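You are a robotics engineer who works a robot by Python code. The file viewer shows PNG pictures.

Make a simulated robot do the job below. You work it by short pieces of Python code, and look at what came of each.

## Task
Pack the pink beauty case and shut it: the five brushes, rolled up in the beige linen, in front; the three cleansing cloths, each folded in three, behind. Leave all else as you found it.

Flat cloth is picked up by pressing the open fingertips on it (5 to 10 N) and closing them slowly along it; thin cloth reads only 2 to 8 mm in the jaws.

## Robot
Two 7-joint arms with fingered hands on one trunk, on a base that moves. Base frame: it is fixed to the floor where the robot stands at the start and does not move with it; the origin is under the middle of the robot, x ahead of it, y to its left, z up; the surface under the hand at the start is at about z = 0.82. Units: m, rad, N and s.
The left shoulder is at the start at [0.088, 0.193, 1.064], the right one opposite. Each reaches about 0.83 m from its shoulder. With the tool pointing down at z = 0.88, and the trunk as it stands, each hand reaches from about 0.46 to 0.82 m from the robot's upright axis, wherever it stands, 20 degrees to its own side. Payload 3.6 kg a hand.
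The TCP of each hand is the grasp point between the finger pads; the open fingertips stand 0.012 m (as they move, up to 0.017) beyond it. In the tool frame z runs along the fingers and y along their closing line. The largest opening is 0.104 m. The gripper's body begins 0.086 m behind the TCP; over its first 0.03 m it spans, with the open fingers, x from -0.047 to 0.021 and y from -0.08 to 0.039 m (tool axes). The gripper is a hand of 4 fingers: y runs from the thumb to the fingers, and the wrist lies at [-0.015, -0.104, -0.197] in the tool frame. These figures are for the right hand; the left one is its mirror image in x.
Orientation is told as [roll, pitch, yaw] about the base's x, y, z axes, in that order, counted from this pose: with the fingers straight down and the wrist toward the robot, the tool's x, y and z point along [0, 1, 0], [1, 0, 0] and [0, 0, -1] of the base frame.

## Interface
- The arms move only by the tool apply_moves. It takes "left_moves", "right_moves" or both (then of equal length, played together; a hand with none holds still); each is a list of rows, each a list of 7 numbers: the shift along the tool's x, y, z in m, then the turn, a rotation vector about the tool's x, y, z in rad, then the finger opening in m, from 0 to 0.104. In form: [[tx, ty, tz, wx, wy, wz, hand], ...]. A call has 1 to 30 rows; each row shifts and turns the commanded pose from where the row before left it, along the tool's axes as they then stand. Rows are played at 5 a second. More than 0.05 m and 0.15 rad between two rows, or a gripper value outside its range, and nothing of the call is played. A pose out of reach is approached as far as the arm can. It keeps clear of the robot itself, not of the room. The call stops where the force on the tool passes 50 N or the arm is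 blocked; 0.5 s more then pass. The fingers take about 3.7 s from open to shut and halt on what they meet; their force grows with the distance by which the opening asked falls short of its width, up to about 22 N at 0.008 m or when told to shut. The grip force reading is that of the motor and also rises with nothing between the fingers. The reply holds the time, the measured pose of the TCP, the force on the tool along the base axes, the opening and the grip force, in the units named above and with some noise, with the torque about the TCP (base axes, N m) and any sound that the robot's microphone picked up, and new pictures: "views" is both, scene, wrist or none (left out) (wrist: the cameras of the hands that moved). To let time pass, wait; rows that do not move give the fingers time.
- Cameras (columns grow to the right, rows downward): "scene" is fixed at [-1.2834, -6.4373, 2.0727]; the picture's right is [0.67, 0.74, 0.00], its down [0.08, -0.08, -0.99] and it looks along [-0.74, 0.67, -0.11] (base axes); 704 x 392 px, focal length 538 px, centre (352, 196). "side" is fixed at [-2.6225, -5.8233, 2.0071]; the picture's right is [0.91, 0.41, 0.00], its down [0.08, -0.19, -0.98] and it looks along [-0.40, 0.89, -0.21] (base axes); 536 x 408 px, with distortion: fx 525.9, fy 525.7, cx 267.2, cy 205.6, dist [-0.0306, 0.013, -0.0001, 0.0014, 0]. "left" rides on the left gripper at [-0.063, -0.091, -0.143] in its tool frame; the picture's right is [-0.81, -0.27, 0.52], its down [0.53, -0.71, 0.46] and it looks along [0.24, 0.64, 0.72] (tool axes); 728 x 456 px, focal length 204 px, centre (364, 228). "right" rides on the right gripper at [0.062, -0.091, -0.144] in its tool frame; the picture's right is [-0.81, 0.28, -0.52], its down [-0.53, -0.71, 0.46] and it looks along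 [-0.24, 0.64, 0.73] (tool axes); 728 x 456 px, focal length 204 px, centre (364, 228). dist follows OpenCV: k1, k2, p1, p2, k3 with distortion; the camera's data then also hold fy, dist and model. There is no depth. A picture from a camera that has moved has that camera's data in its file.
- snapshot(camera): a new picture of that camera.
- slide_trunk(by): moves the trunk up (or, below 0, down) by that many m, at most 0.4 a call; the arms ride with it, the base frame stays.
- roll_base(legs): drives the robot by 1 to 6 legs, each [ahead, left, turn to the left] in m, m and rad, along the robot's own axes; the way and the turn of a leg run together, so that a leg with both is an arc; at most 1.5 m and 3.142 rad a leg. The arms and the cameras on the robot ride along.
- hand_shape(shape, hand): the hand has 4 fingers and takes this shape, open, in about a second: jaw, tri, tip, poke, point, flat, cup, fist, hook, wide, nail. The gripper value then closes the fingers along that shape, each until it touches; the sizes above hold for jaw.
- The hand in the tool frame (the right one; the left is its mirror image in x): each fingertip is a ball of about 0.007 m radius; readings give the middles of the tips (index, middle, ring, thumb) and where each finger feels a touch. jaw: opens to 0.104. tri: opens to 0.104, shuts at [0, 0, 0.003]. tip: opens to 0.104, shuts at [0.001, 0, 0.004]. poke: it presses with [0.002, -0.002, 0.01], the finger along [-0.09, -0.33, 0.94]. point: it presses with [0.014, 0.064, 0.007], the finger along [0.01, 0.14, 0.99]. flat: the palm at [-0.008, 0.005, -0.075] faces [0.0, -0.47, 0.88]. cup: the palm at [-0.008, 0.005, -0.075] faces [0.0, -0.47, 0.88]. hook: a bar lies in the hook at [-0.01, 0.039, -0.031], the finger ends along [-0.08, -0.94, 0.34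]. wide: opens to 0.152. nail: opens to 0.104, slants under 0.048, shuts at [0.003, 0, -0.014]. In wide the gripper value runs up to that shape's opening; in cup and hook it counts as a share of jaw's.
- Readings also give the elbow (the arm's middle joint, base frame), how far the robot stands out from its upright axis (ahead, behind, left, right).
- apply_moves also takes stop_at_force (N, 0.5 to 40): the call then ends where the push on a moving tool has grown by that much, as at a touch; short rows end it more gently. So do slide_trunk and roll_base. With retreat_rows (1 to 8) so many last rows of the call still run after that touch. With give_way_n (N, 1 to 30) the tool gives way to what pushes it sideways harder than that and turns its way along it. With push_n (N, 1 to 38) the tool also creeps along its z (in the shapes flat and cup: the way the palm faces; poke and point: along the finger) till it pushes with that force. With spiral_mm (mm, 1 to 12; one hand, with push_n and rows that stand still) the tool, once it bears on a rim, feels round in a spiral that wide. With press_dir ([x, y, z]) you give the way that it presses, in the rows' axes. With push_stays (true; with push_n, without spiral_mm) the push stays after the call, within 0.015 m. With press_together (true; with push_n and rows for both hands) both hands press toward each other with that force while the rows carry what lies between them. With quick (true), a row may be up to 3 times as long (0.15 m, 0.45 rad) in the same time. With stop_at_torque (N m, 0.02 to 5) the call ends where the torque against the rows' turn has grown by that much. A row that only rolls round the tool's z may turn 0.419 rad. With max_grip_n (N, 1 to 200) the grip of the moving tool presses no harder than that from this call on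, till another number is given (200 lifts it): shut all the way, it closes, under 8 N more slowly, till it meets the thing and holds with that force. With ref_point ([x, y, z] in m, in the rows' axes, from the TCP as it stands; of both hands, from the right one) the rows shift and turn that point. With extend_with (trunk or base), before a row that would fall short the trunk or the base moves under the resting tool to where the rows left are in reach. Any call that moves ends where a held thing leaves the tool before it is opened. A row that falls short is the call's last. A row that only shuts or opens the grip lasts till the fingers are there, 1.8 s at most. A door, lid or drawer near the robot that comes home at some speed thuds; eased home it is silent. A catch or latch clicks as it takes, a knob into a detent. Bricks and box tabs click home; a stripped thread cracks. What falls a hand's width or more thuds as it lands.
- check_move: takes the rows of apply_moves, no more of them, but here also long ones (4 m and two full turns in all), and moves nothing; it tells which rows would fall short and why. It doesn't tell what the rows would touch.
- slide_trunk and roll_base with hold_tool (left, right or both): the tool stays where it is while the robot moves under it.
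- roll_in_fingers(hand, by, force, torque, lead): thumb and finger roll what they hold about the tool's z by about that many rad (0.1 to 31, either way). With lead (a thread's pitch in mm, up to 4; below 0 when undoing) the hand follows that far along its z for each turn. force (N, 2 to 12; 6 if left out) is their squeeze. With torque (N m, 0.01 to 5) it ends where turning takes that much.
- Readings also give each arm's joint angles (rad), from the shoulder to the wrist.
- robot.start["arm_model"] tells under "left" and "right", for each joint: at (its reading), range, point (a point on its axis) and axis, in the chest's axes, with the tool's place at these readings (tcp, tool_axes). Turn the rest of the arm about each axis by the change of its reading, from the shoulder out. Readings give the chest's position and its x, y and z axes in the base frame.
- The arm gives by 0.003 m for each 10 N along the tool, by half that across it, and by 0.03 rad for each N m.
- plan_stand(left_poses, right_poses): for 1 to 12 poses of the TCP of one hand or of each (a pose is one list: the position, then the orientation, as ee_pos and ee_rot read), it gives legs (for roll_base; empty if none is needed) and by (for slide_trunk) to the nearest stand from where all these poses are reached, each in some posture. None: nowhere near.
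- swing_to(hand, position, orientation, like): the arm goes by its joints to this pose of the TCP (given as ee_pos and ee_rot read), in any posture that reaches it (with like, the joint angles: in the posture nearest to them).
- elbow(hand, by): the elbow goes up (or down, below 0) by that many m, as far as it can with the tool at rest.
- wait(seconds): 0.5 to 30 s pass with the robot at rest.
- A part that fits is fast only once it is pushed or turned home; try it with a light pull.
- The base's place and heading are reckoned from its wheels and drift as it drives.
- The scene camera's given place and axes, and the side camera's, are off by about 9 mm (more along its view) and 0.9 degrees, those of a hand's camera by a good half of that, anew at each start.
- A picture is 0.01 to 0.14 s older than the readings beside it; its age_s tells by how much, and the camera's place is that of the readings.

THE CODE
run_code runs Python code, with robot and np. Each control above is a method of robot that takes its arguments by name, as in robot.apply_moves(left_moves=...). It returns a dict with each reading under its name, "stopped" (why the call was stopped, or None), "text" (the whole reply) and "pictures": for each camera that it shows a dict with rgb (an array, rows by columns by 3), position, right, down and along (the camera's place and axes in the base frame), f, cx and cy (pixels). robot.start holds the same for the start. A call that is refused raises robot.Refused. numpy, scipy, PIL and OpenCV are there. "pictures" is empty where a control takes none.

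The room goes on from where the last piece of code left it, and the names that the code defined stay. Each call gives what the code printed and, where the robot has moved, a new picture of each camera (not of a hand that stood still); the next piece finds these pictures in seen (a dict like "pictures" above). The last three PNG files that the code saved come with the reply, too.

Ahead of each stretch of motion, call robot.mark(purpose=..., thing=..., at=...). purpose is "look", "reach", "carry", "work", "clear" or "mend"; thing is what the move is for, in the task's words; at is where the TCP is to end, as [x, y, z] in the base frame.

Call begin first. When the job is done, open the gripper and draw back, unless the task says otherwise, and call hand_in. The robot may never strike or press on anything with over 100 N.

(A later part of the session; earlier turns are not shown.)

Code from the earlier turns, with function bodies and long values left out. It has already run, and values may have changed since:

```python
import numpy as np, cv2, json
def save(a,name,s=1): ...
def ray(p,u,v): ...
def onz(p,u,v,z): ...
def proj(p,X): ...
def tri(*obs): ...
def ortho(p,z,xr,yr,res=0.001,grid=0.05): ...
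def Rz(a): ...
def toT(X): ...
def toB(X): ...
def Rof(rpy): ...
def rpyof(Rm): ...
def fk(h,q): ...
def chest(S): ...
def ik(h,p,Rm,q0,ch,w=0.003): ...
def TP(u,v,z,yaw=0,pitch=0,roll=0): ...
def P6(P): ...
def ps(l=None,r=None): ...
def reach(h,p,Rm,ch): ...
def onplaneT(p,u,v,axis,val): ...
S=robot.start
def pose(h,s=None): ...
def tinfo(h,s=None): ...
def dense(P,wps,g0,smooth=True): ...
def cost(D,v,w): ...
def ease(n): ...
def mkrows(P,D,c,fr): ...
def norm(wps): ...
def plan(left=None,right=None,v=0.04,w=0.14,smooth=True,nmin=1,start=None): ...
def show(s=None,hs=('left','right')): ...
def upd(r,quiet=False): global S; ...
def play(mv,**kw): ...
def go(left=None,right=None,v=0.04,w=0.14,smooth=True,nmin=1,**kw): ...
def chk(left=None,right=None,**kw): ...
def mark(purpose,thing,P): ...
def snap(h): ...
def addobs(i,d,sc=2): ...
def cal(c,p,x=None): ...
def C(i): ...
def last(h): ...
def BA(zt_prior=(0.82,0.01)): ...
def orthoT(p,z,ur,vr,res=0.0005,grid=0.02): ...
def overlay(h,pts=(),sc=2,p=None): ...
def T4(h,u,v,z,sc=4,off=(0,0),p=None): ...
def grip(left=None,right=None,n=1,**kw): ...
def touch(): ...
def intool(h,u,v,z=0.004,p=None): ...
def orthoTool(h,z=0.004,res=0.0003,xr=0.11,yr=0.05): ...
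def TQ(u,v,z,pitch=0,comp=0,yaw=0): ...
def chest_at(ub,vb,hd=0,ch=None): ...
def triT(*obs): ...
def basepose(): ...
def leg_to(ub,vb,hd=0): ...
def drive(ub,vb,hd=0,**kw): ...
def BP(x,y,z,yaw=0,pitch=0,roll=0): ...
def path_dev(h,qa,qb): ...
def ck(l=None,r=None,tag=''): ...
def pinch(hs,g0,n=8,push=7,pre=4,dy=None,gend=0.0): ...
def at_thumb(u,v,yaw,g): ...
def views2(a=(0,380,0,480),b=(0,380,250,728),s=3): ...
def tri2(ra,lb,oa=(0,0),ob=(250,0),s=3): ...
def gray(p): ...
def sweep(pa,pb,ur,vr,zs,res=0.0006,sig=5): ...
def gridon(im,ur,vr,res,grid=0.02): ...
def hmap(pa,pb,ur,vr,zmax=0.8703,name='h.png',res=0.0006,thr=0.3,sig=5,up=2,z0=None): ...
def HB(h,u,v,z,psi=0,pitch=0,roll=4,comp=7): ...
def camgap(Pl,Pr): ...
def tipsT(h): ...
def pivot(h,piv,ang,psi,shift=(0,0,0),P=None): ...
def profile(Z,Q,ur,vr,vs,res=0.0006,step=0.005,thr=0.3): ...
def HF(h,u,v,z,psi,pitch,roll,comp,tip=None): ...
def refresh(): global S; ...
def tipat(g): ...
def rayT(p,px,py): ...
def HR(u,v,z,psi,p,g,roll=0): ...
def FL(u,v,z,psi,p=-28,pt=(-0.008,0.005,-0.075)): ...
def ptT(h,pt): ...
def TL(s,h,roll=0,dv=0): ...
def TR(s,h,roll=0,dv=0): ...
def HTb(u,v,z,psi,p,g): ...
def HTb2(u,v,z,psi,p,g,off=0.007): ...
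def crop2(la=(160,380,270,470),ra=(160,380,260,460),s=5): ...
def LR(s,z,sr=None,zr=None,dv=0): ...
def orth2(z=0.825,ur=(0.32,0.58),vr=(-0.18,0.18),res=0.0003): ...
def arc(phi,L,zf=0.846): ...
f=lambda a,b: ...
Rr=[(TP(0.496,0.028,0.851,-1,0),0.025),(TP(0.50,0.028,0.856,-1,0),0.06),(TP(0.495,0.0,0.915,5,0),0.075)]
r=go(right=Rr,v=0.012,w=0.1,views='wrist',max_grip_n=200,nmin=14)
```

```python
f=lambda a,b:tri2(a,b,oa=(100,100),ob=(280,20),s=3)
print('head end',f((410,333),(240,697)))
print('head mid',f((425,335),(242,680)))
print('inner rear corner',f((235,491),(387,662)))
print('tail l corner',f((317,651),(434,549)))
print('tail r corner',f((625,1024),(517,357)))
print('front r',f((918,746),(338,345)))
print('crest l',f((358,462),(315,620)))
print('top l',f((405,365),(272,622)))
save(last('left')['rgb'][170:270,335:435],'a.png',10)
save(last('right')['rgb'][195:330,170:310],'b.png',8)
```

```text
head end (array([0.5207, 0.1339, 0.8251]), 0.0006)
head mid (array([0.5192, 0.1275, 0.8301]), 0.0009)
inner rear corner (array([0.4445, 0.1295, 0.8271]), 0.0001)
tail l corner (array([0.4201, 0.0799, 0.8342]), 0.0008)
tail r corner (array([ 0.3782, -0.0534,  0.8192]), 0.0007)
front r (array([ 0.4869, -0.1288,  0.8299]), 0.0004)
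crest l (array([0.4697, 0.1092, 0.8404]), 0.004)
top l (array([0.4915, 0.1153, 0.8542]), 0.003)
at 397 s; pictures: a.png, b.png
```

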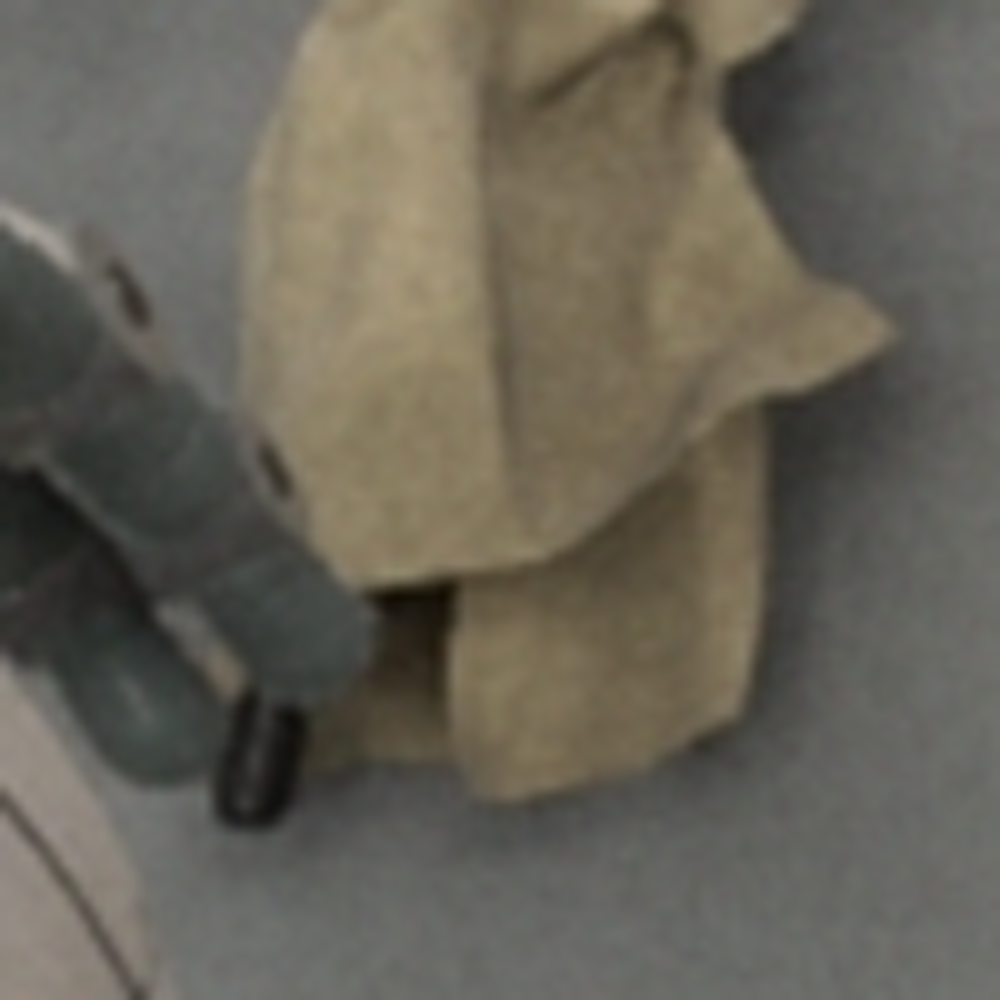

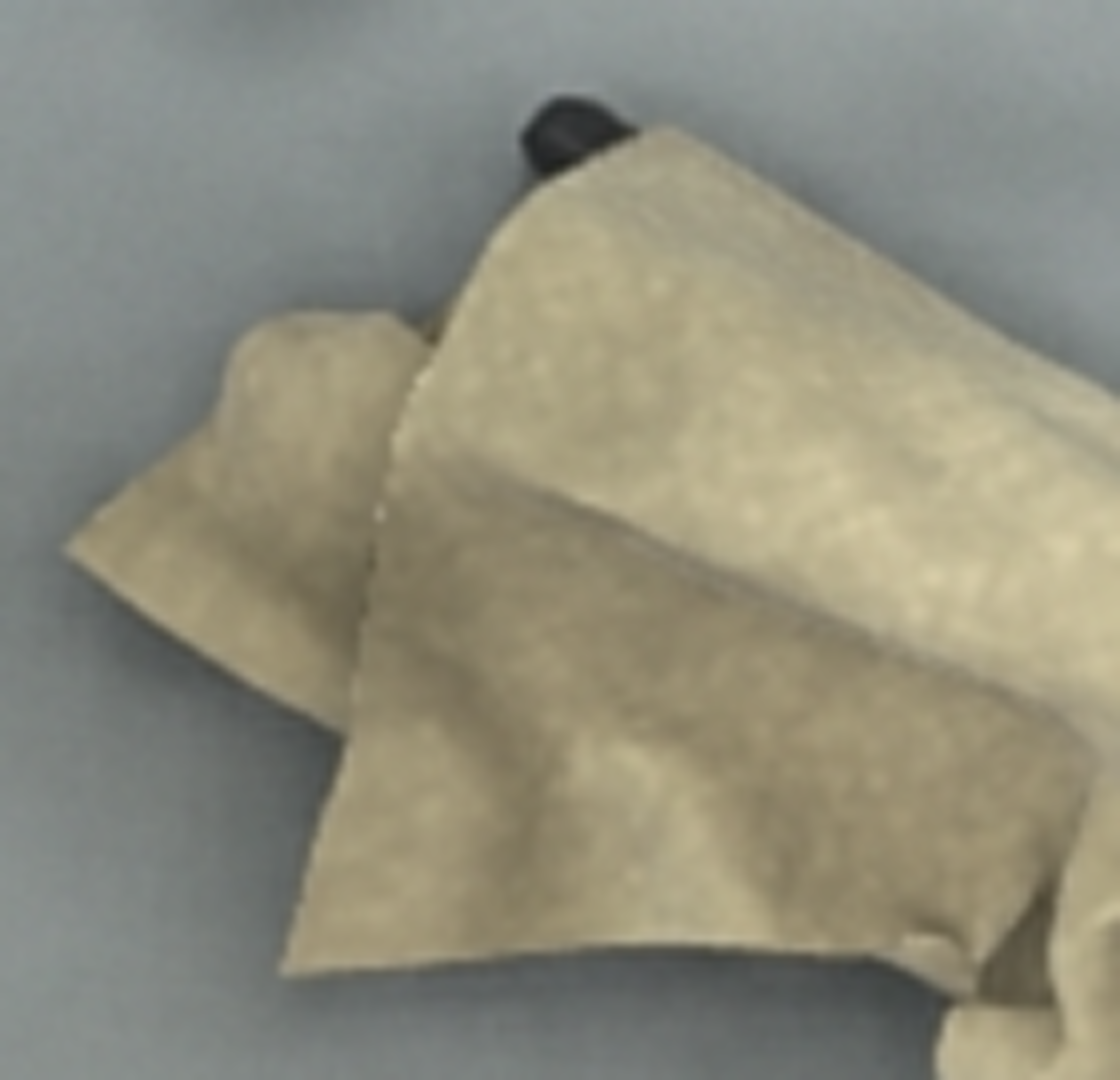

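```python
pl=last('left');pr=last('right')
for (x,y) in [(250,795),(262,750),(275,705)]:
    print(onplaneT(pl,335+x/10,170+y/10,2,0.828).round(4),onplaneT(pl,335+x/10,170+y/10,0,0.52).round(4))
print(onplaneT(pr,170+565/8,195+135/8,2,0.828))
def TH_(h,u,v,z,yaw,p,g,roll=0):
    "pose with the thumb tip's centre at (u,v,z)"
    P,Rm=TP(u,v,z,yaw,p,roll);return ((P-Rm@np.array([0,-g/2-0.008,0.003]),Rm),g)
L=[TH_('left',0.515,0.175,0.85,-88,-24,0.09),TH_('left',0.5205,0.155,0.8305,-90,-26,0.09),TH_('left',0.5205,0.106,0.8305,-90,-26,0.09)]
for w in L: print(toT(w[0][0]), camgap(w[0],pose('right')))
Rr=[(TP(0.46,-0.06,0.91,45,0),0.06),(TP(0.40,-0.07,0.90,75,0),0.05)]
ck(L,Rr,'push')
```

```text
[0.5201 0.1309 0.828 ] [0.52   0.131  0.8282]
[0.5194 0.1234 0.828 ] [0.52   0.1229 0.8272]
[0.5184 0.1159 0.828 ] [0.52   0.1145 0.826 ]
[0.52037147 0.12912401 0.828     ]
[0.51664718 0.12783105 0.87429768] 0.23617299512490308
[0.5205     0.10867903 0.85643005] 0.2360809103692183
[0.5205     0.05967903 0.85643005] 0.1965750245037435
push | every row is in reach
at 397 s; pictures: scene, side
```

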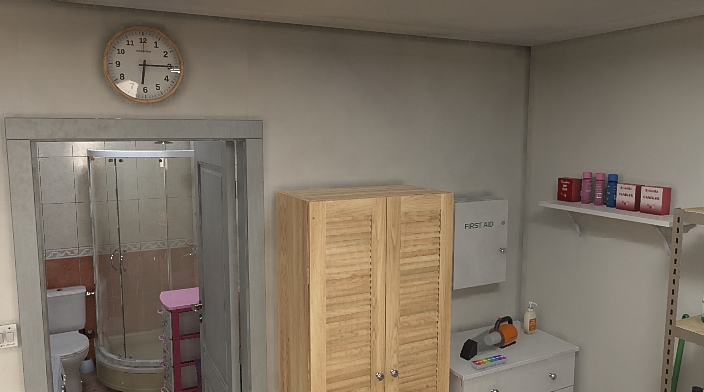

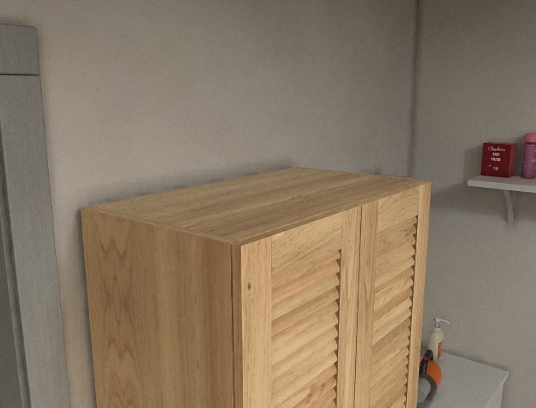

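```python
L=[TH_('left',0.517,0.175,0.85,-88,-24,0.09),TH_('left',0.5222,0.152,0.8305,-94,-26,0.09)]
Rr=[(TP(0.46,-0.05,0.912,45,0),0.06),(TP(0.40,-0.075,0.90,78,0),0.05)]
mark('mend','black brush',L[-1][0])
r=go(L,Rr,v=0.03,w=0.14,views='wrist')
print(r['stopped']);show();print(tipsT('left'));crop2((180,400,250,470),(130,400,250,470),4)
```

```text
left joints allow a turn about the tool's z of: [0.0, -3.665] | right joints allow a turn about the tool's z of: [3.142, -2.618] | stops so far: 1
None
left uvz,yaw,pitch,roll [0.5185, 0.1061, 0.8564, -93.9, -25.7, 0.0] w 0.0913 gf 0.1 F [-0.7, 0.7, 0.1] q [1.749, 0.377, -0.918, 0.592, 2.059, -1.517, -1.581]
right uvz,yaw,pitch,roll [0.4004, -0.0755, 0.9006, 78.2, 0.0, -0.3] w 0.0507 gf 0.0 F [0.7, 0.2, 0.2] q [2.203, 0.829, -1.705, 1.787, 1.913, -0.901, -0.539]
[[0.5058 0.0581 0.876 ]
 [0.523  0.058  0.8751]
 [0.546  0.1354 0.9019]
 [0.5214 0.1526 0.8309]]
at 400 s; pictures: scene, right, left, side, a.png, b.png
```

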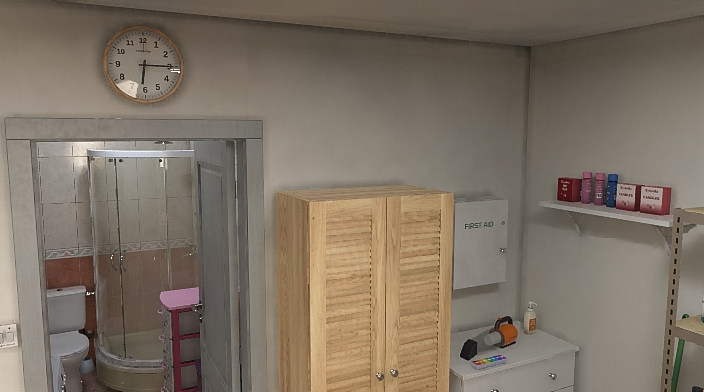

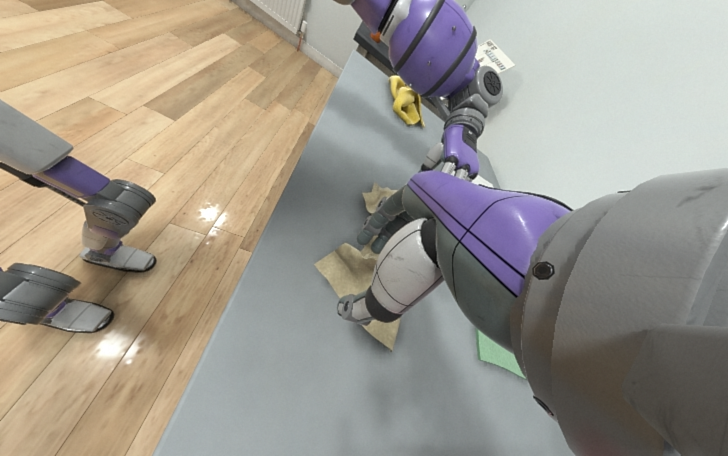

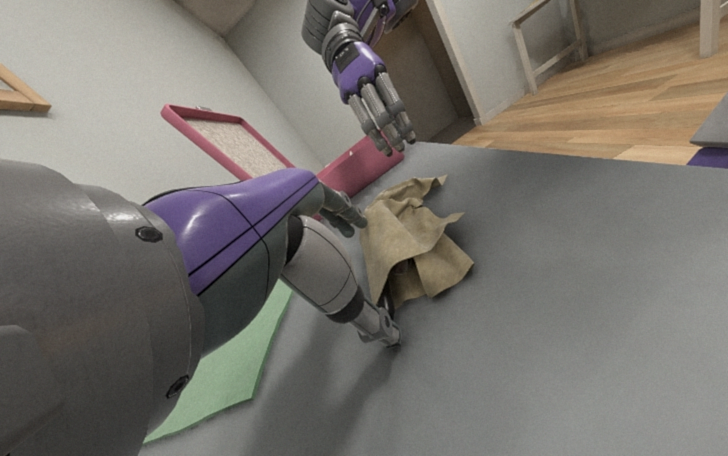

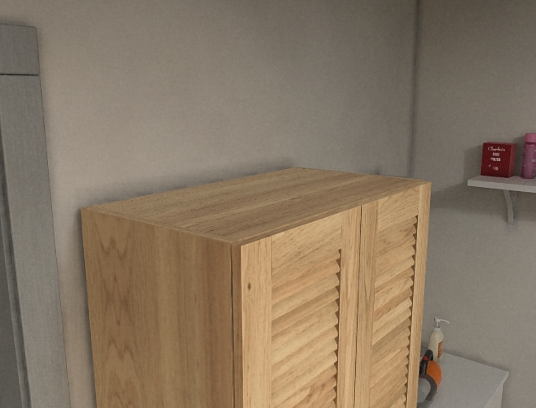

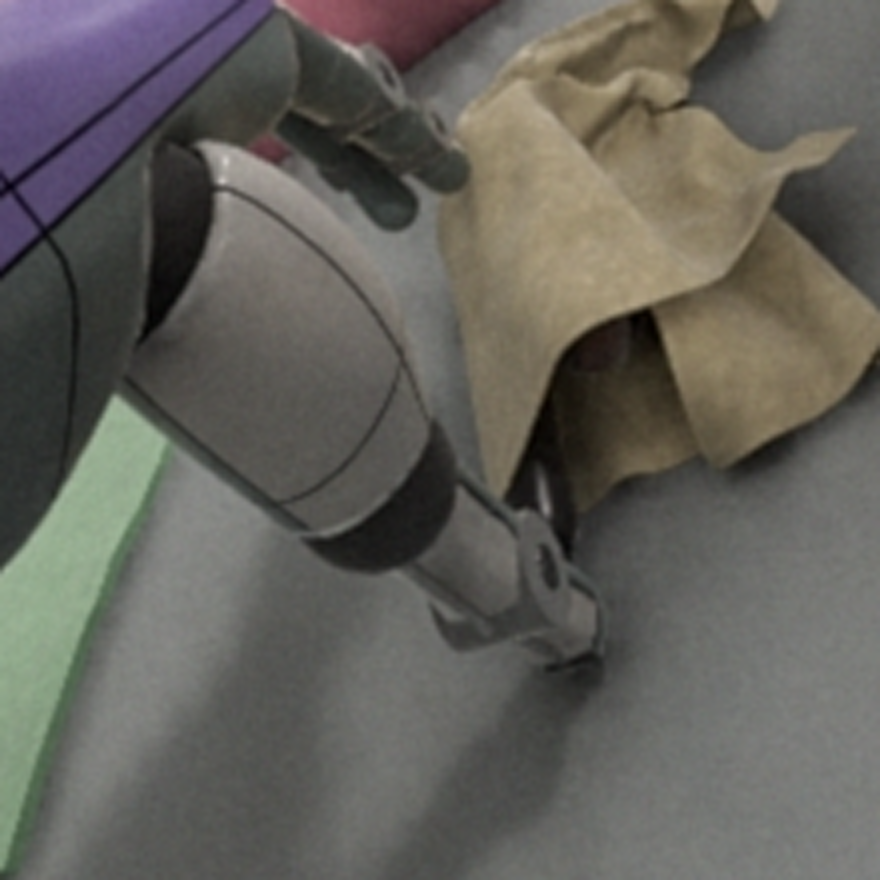

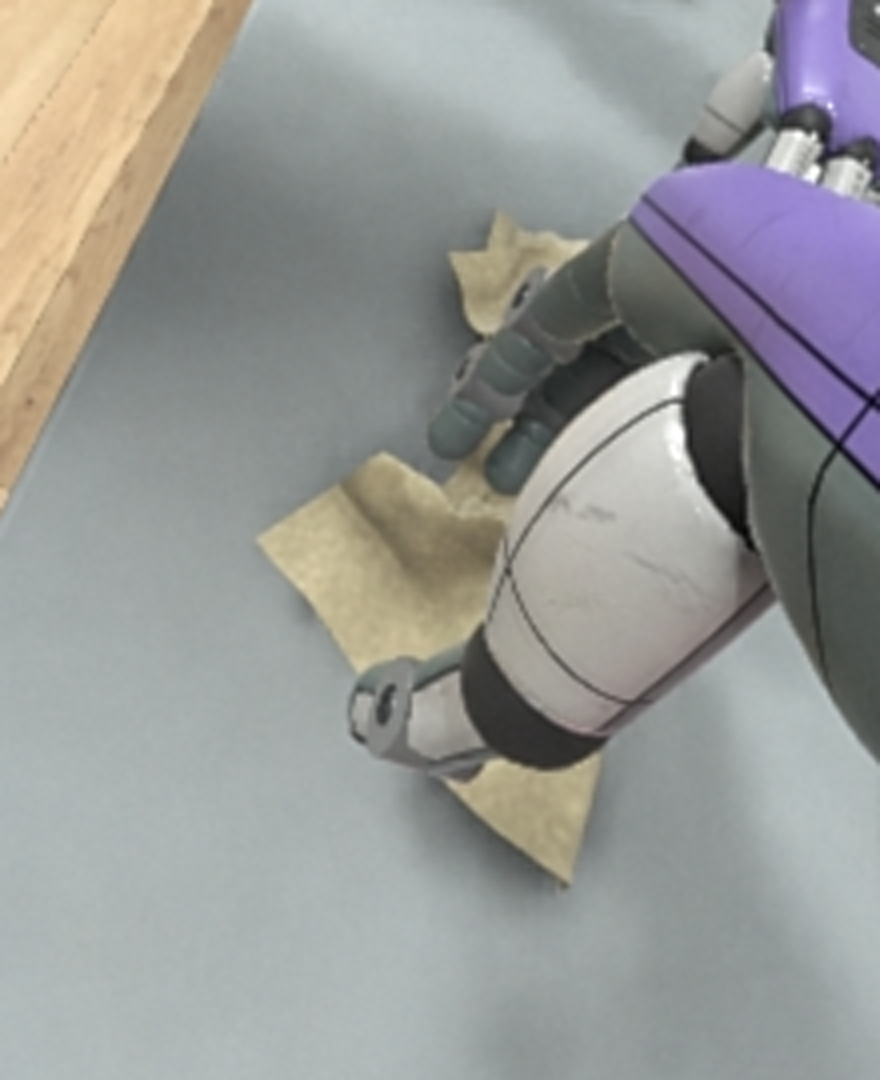

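```python
L=[TH_('left',0.518,0.106,0.8308,-93,-26,0.09)]
ck(L,None,'push')
mark('mend','black brush',L[-1][0])
r=go(L,None,v=0.008,views='wrist',stop_at_force=5)
print(r['stopped']);show();touch();print(tipsT('left'));snap('right');crop2((180,400,280,500),(130,400,250,470),5)
```

```text
push | every row is in reach
   left joints allow a turn about the tool's z of: [0.175, -3.665] | stops so far: 1
None
left uvz,yaw,pitch,roll [0.516, 0.0597, 0.8567, -92.7, -26.1, -0.3] w 0.0913 gf 0.1 F [-0.5, 0.2, -0.3] q [1.705, 0.354, -0.908, 0.73, 2.03, -1.407, -1.471]
right uvz,yaw,pitch,roll [0.4007, -0.0757, 0.9005, 78.1, 0.1, -0.2] w 0.0507 gf 0.1 F [0.6, 0.4, 0.3] q [2.203, 0.829, -1.705, 1.785, 1.911, -0.901, -0.538]
left touch None tips [[-0.0094, 0.0525, 0.0035], [0.0078, 0.0511, 0.0039], [0.0255, -0.0082, -0.0545], [-0.0002, -0.053, 0.0028]]
right touch None tips [[0.0064, 0.0321, 0.0042], [-0.011, 0.0317, 0.0042], [-0.0269, 0.033, 0.0004], [0.0003, -0.0352, 0.003]]
[[0.5043 0.0115 0.8767]
 [0.5215 0.0117 0.8757]
 [0.5432 0.0897 0.9019]
 [0.5179 0.106  0.8308]]
at 402 s; pictures: scene, left, side, a.png, b.png
```

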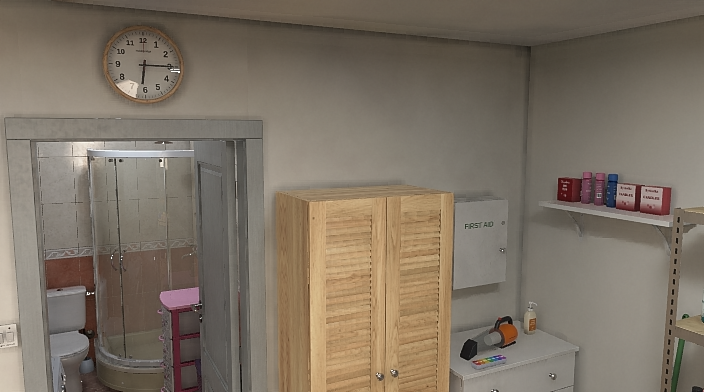

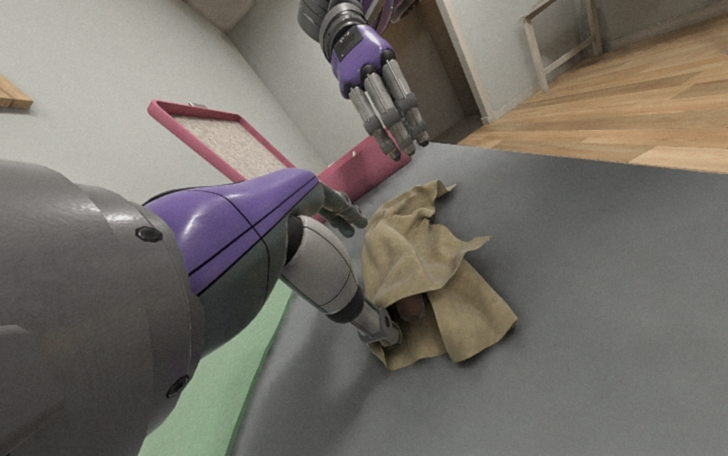

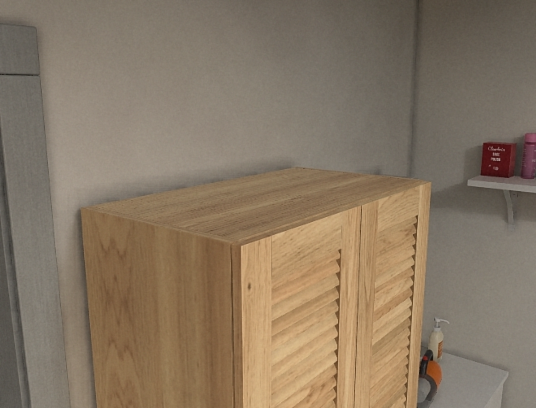

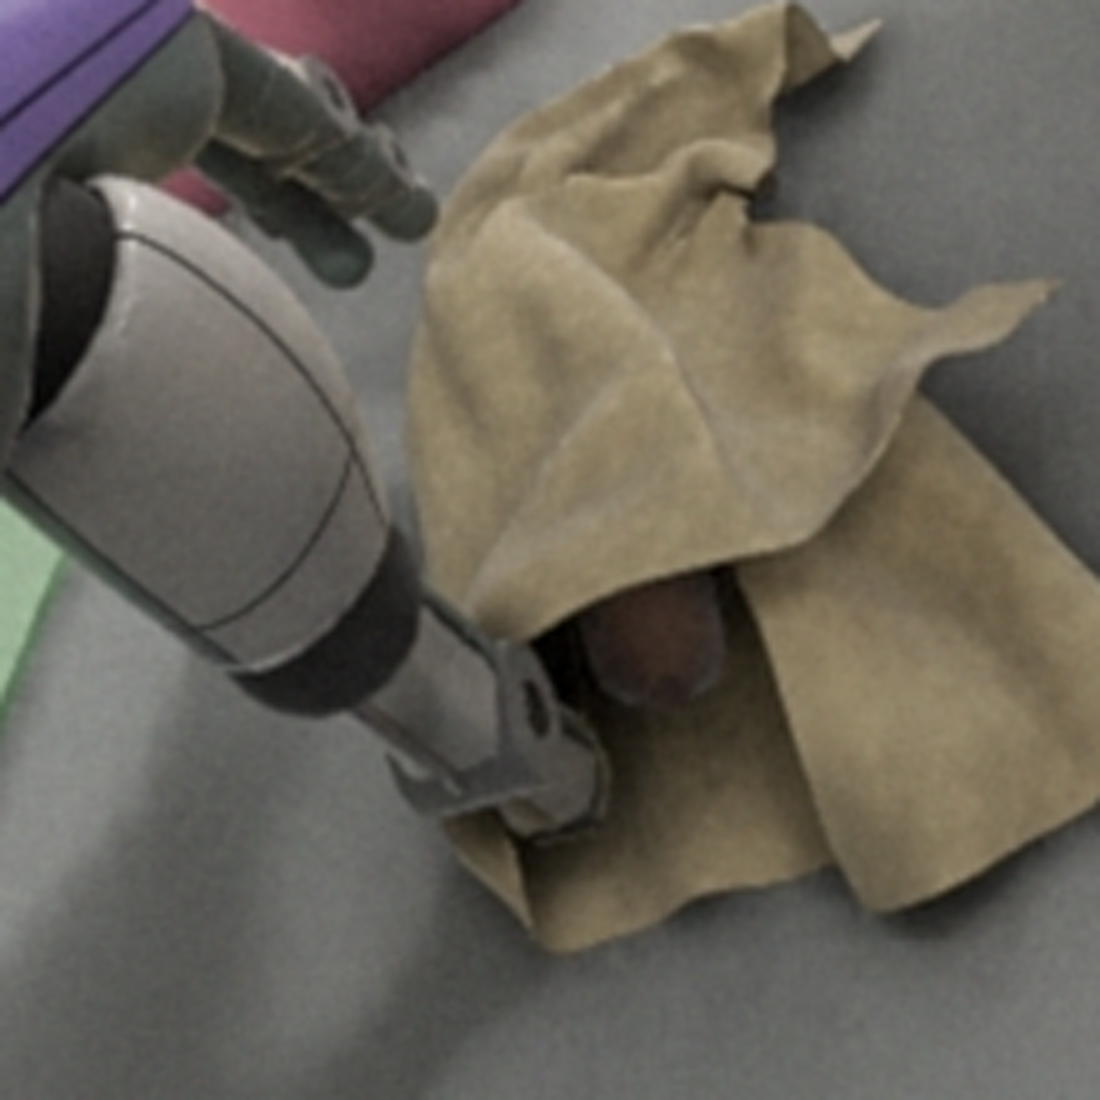

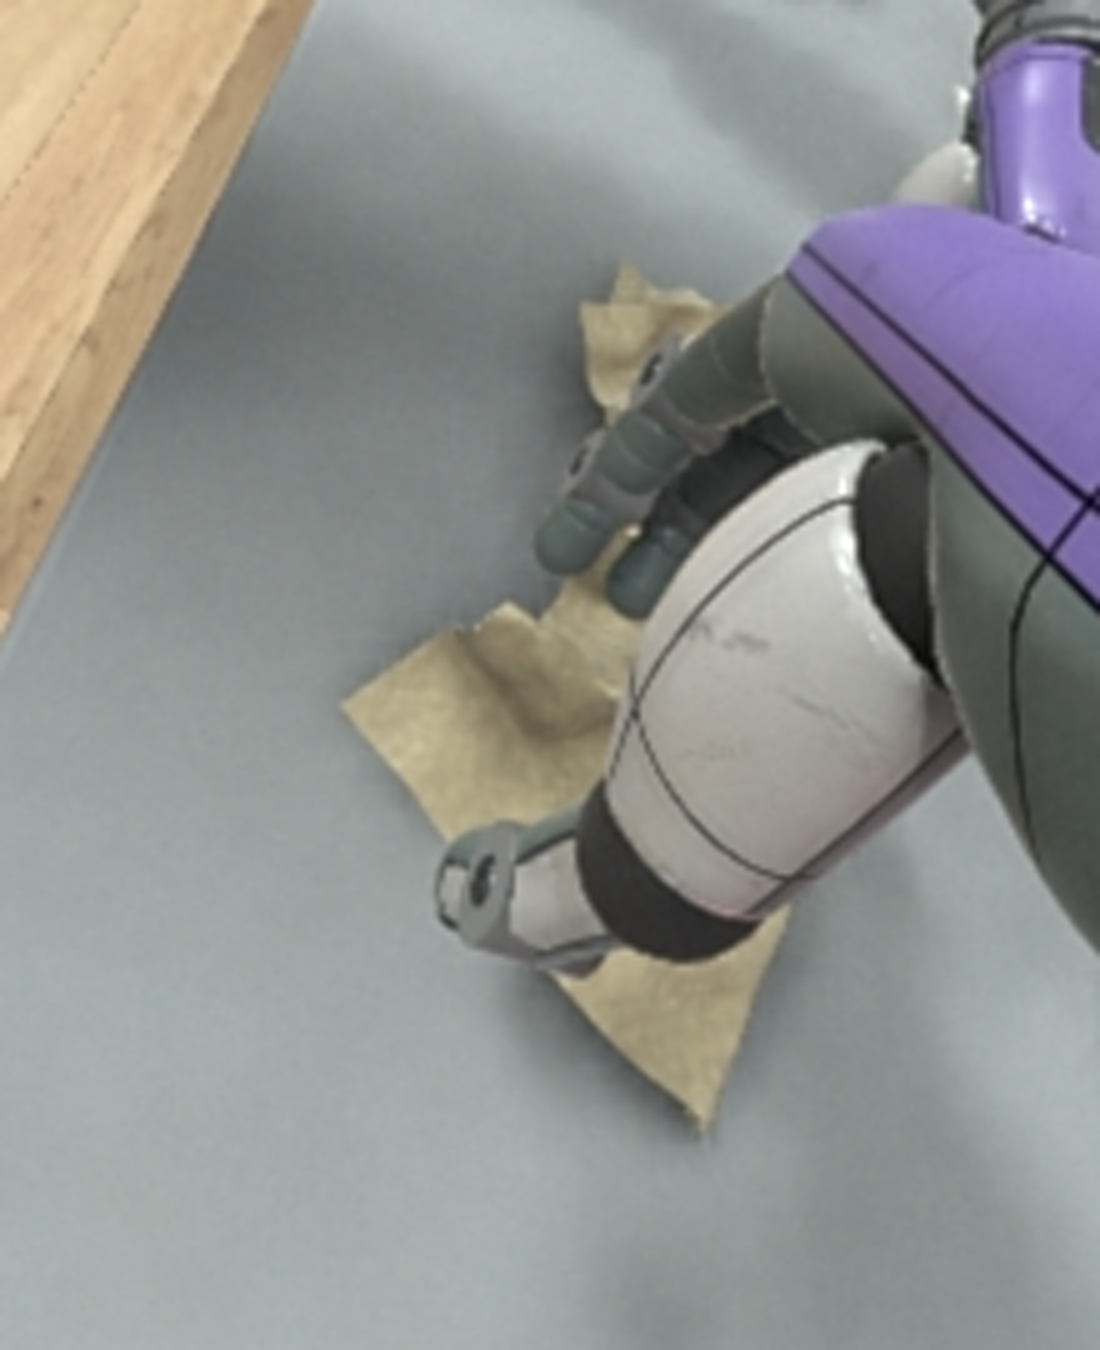

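```python
f=lambda a,b:tri2(a,b,oa=(250,130),ob=(280,180),s=5)
print('tail l corner',f((582,303),(1062,283)))
print('tail r corner',f((340,705),(882,20)))
print('r patch',f((452,630),(845,62)))
pl=last('left');pr=last('right')
for p in [(516,320),(457,362),(388,370),(465,258)]: print(onplaneT(pl,*p,2,0.826).round(3))
save(orthoT(pr,0.822,(0.33,0.53),(-0.18,0.05),0.0003),'b.png',1)
save(orthoT(pl,0.835,(0.36,0.56),(-0.08,0.15),0.0003),'a.png',1)
```

```text
tail l corner (array([0.4252, 0.0836, 0.841 ]), 0.0031)
tail r corner (array([ 0.3867, -0.0595,  0.8197]), 0.0017)
r patch (array([ 0.4069, -0.035 ,  0.828 ]), 0.0028)
[0.445 0.131 0.826]
[0.483 0.137 0.826]
[0.524 0.125 0.826]
[0.443 0.073 0.826]
at 402 s; pictures: b.png, a.png
```

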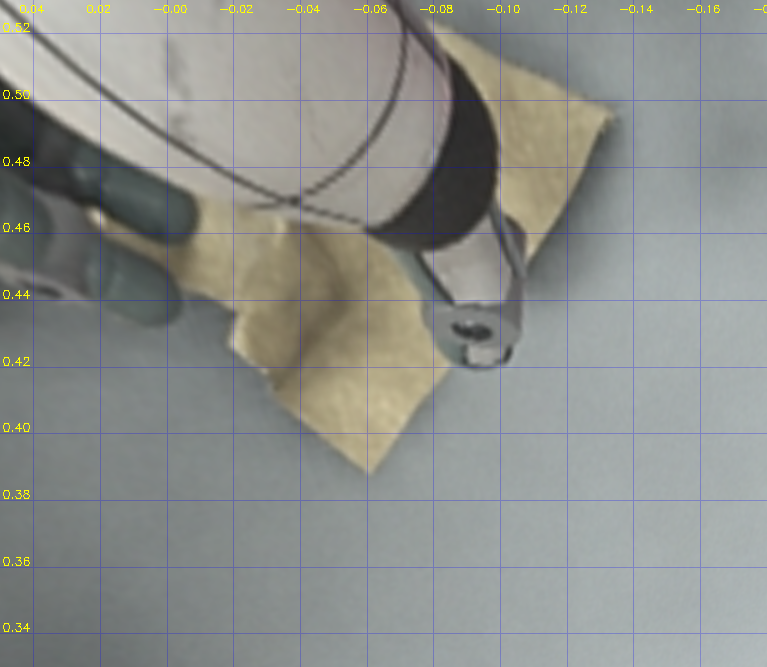

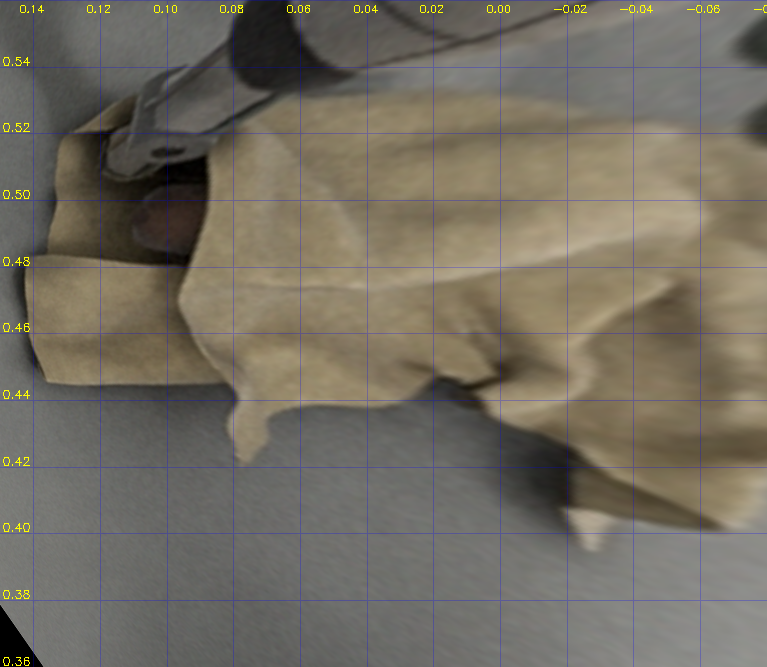

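```python
fw=np.array([np.cos(np.radians(-20)),np.sin(np.radians(-20))]);T=np.array([0.434,0.079])
a=T-fw*0.035
L=[TH_('left',0.52,0.15,0.836,-93,-26,0.09),TH_('left',0.47,0.18,0.86,-70,-25,0.07),TH_('left',0.39,0.125,0.85,-32,-32,0.04),TH_('left',a[0],a[1],0.8285,-20,-35,0.03)]
for w in L: print(toT(w[0][0]).round(3), camgap(w[0],pose('right')))
ck(L+[TH_('left',T[0],T[1],0.8285,-20,-35,0.03)],None,'corner')
mark('reach','beige linen',L[-1][0])
r=go(L,None,v=0.03,w=0.14,views='wrist')
print(r['stopped']);show();touch();print(tipsT('left'));snap('right');crop2((180,400,280,500),(130,330,280,480),5)
```

```text
[0.518 0.104 0.862] 0.4372526803873238
[0.483 0.145 0.881] 0.4188315569327989
[0.409 0.113 0.867] 0.31948457707088346
[0.417 0.085 0.844] 0.27747368956750973
corner | every row is in reach
   left joints allow a turn about the tool's z of: [1.047, -1.745] | stops so far: 1
None
left uvz,yaw,pitch,roll [0.4176, 0.0856, 0.8443, -20.5, -35.3, 0.2] w 0.0273 gf 0.1 F [-0.6, 0.6, 0.3] q [0.82, 0.698, -0.663, 2.26, -0.033, -0.88, 0.775]
right uvz,yaw,pitch,roll [0.4007, -0.0756, 0.9005, 78.1, 0.1, -0.2] w 0.0507 gf 0.0 F [0.4, 0.2, -0.2] q [2.211, 0.829, -1.702, 1.789, 1.915, -0.908, -0.534]
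left touch None tips [[-0.0077, 0.0183, 0.0037], [0.0096, 0.0183, 0.0036], [0.0251, -0.0068, -0.0569], [-0.0014, -0.0163, 0.0018]]
right touch None tips [[0.0064, 0.0321, 0.0042], [-0.011, 0.0317, 0.0042], [-0.0269, 0.033, 0.0004], [0.0003, -0.0352, 0.003]]
[[0.4309 0.0725 0.8518]
 [0.4369 0.0887 0.852 ]
 [0.3903 0.1224 0.8869]
 [0.4056 0.0886 0.8334]]
at 406 s; pictures: scene, left, side, a.png, b.png
```

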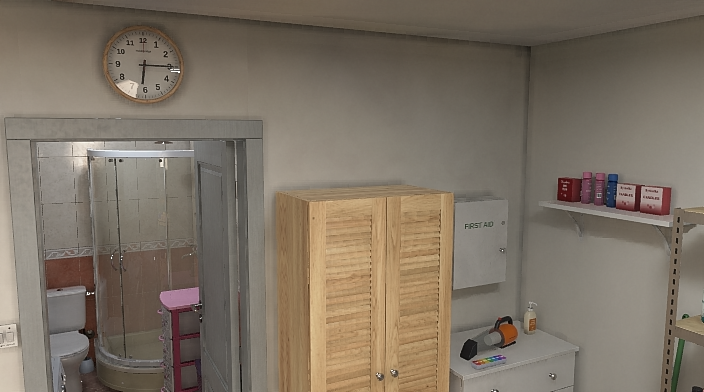

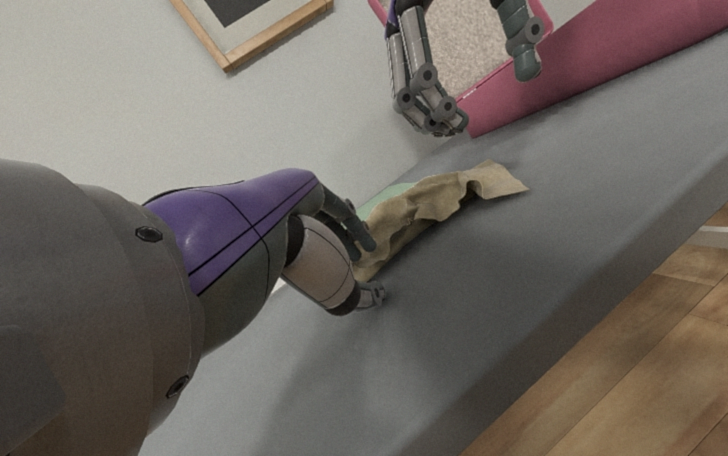

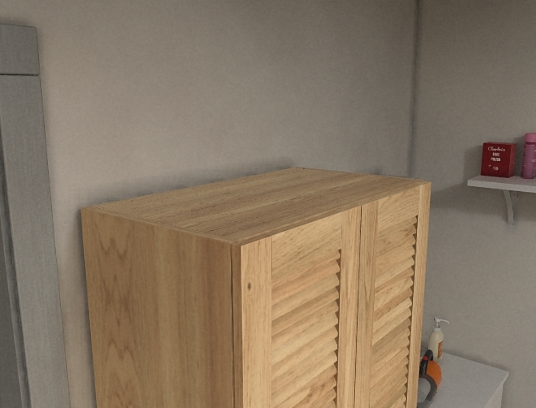

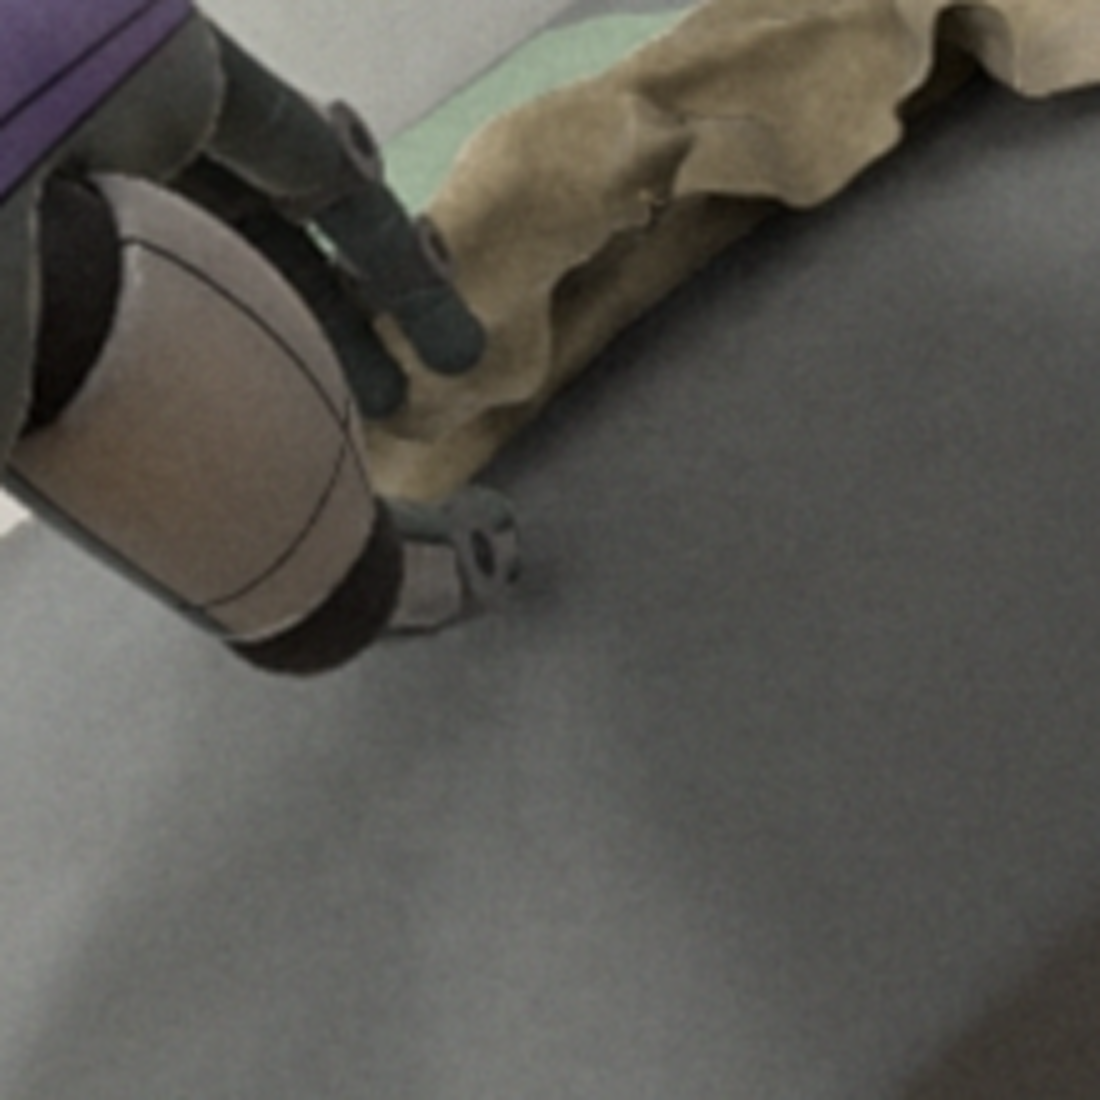

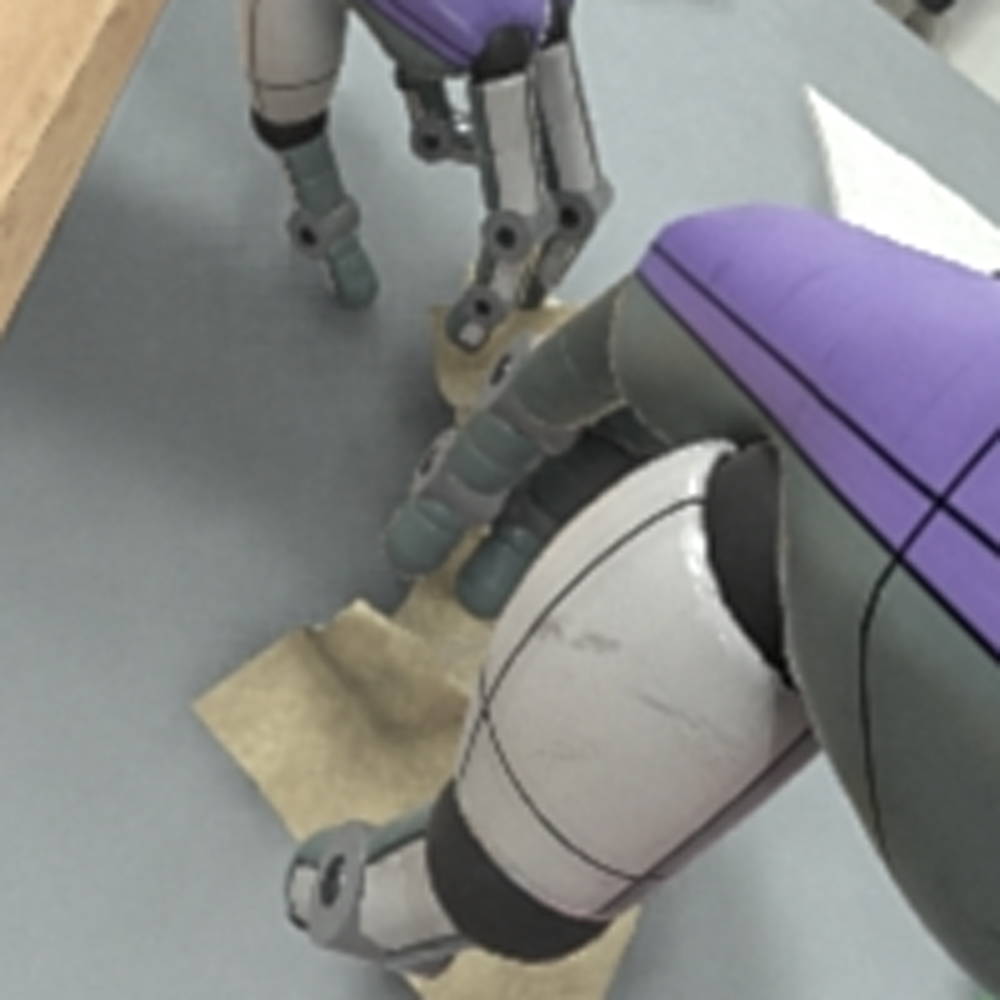

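```python
r=grip(left=0.042,n=2);t=tipsT('left');print(t)
P,Rm=pose('left');d=np.array([0.4335,0.0795,0.8283])-t[3]
mid=(P+toB([d[0]*0.3,d[1]*0.3,d[2]]),Rm)
r=go([mid,(P+toB(d),Rm)],None,v=0.008,views='wrist',stop_at_force=4)
print(r['stopped']);show();touch();print(tipsT('left'));snap('right');crop2((200,330,310,440),(150,240,330,420),9)
```

```text
left_touch: [-, -, -, [-0.0042, -0.0309, 0.0127]] | left joints allow a turn about the tool's z of: [1.047, -1.745] | stops so far: 1
[[0.4382 0.0683 0.8614]
 [0.4442 0.085  0.8611]
 [0.3918 0.1218 0.8888]
 [0.3993 0.0932 0.8297]]
STOPPED: stopped in row 3 (left hand): the force on the tool changed by as much as was asked; the commanded pose now lies on the row's line, as far along as the tool got
   left_touch: [-, -, -, [-0.0043, -0.0372, 0.0119]] | left joints allow a turn about the tool's z of: [1.047, -1.745] | stops so far: 1 | stopped in row 3 (left hand): the force on the tool changed by as much as was asked; the commanded pose now lies on the row's line, as far along as the tool got
stopped in row 3 (left hand): the force on the tool changed by as much as was asked; the commanded pose now lies on the row's line, as far along as the tool got
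left uvz,yaw,pitch,roll [0.4197, 0.0848, 0.8517, -20.6, -35.3, 0.2] w 0.046 gf 0.1 F [-1.5, 0.7, 6.7] q [0.841, 0.698, -0.663, 2.264, -0.009, -0.897, 0.766]
right uvz,yaw,pitch,roll [0.4, -0.0758, 0.9008, 78.1, 0.1, -0.2] w 0.0507 gf 0.1 F [0.3, 0.3, 0.4] q [2.211, 0.831, -1.702, 1.791, 1.915, -0.908, -0.534]
left touch [None, None, None, [-0.0043, -0.0372, 0.0119]] tips [[-0.0092, 0.0284, 0.0034], [0.0086, 0.028, 0.0036], [0.0249, -0.0063, -0.0549], [-0.0005, -0.0336, 0.004]]
right touch None tips [[0.0064, 0.0321, 0.0042], [-0.011, 0.0317, 0.0042], [-0.0269, 0.033, 0.0004], [0.0003, -0.0352, 0.003]]
[[0.44   0.0673 0.8653]
 [0.4461 0.0841 0.865 ]
 [0.3938 0.1209 0.893 ]
 [0.396  0.0931 0.829 ]]
at 408 s; pictures: scene, left, side, a.png, b.png
```

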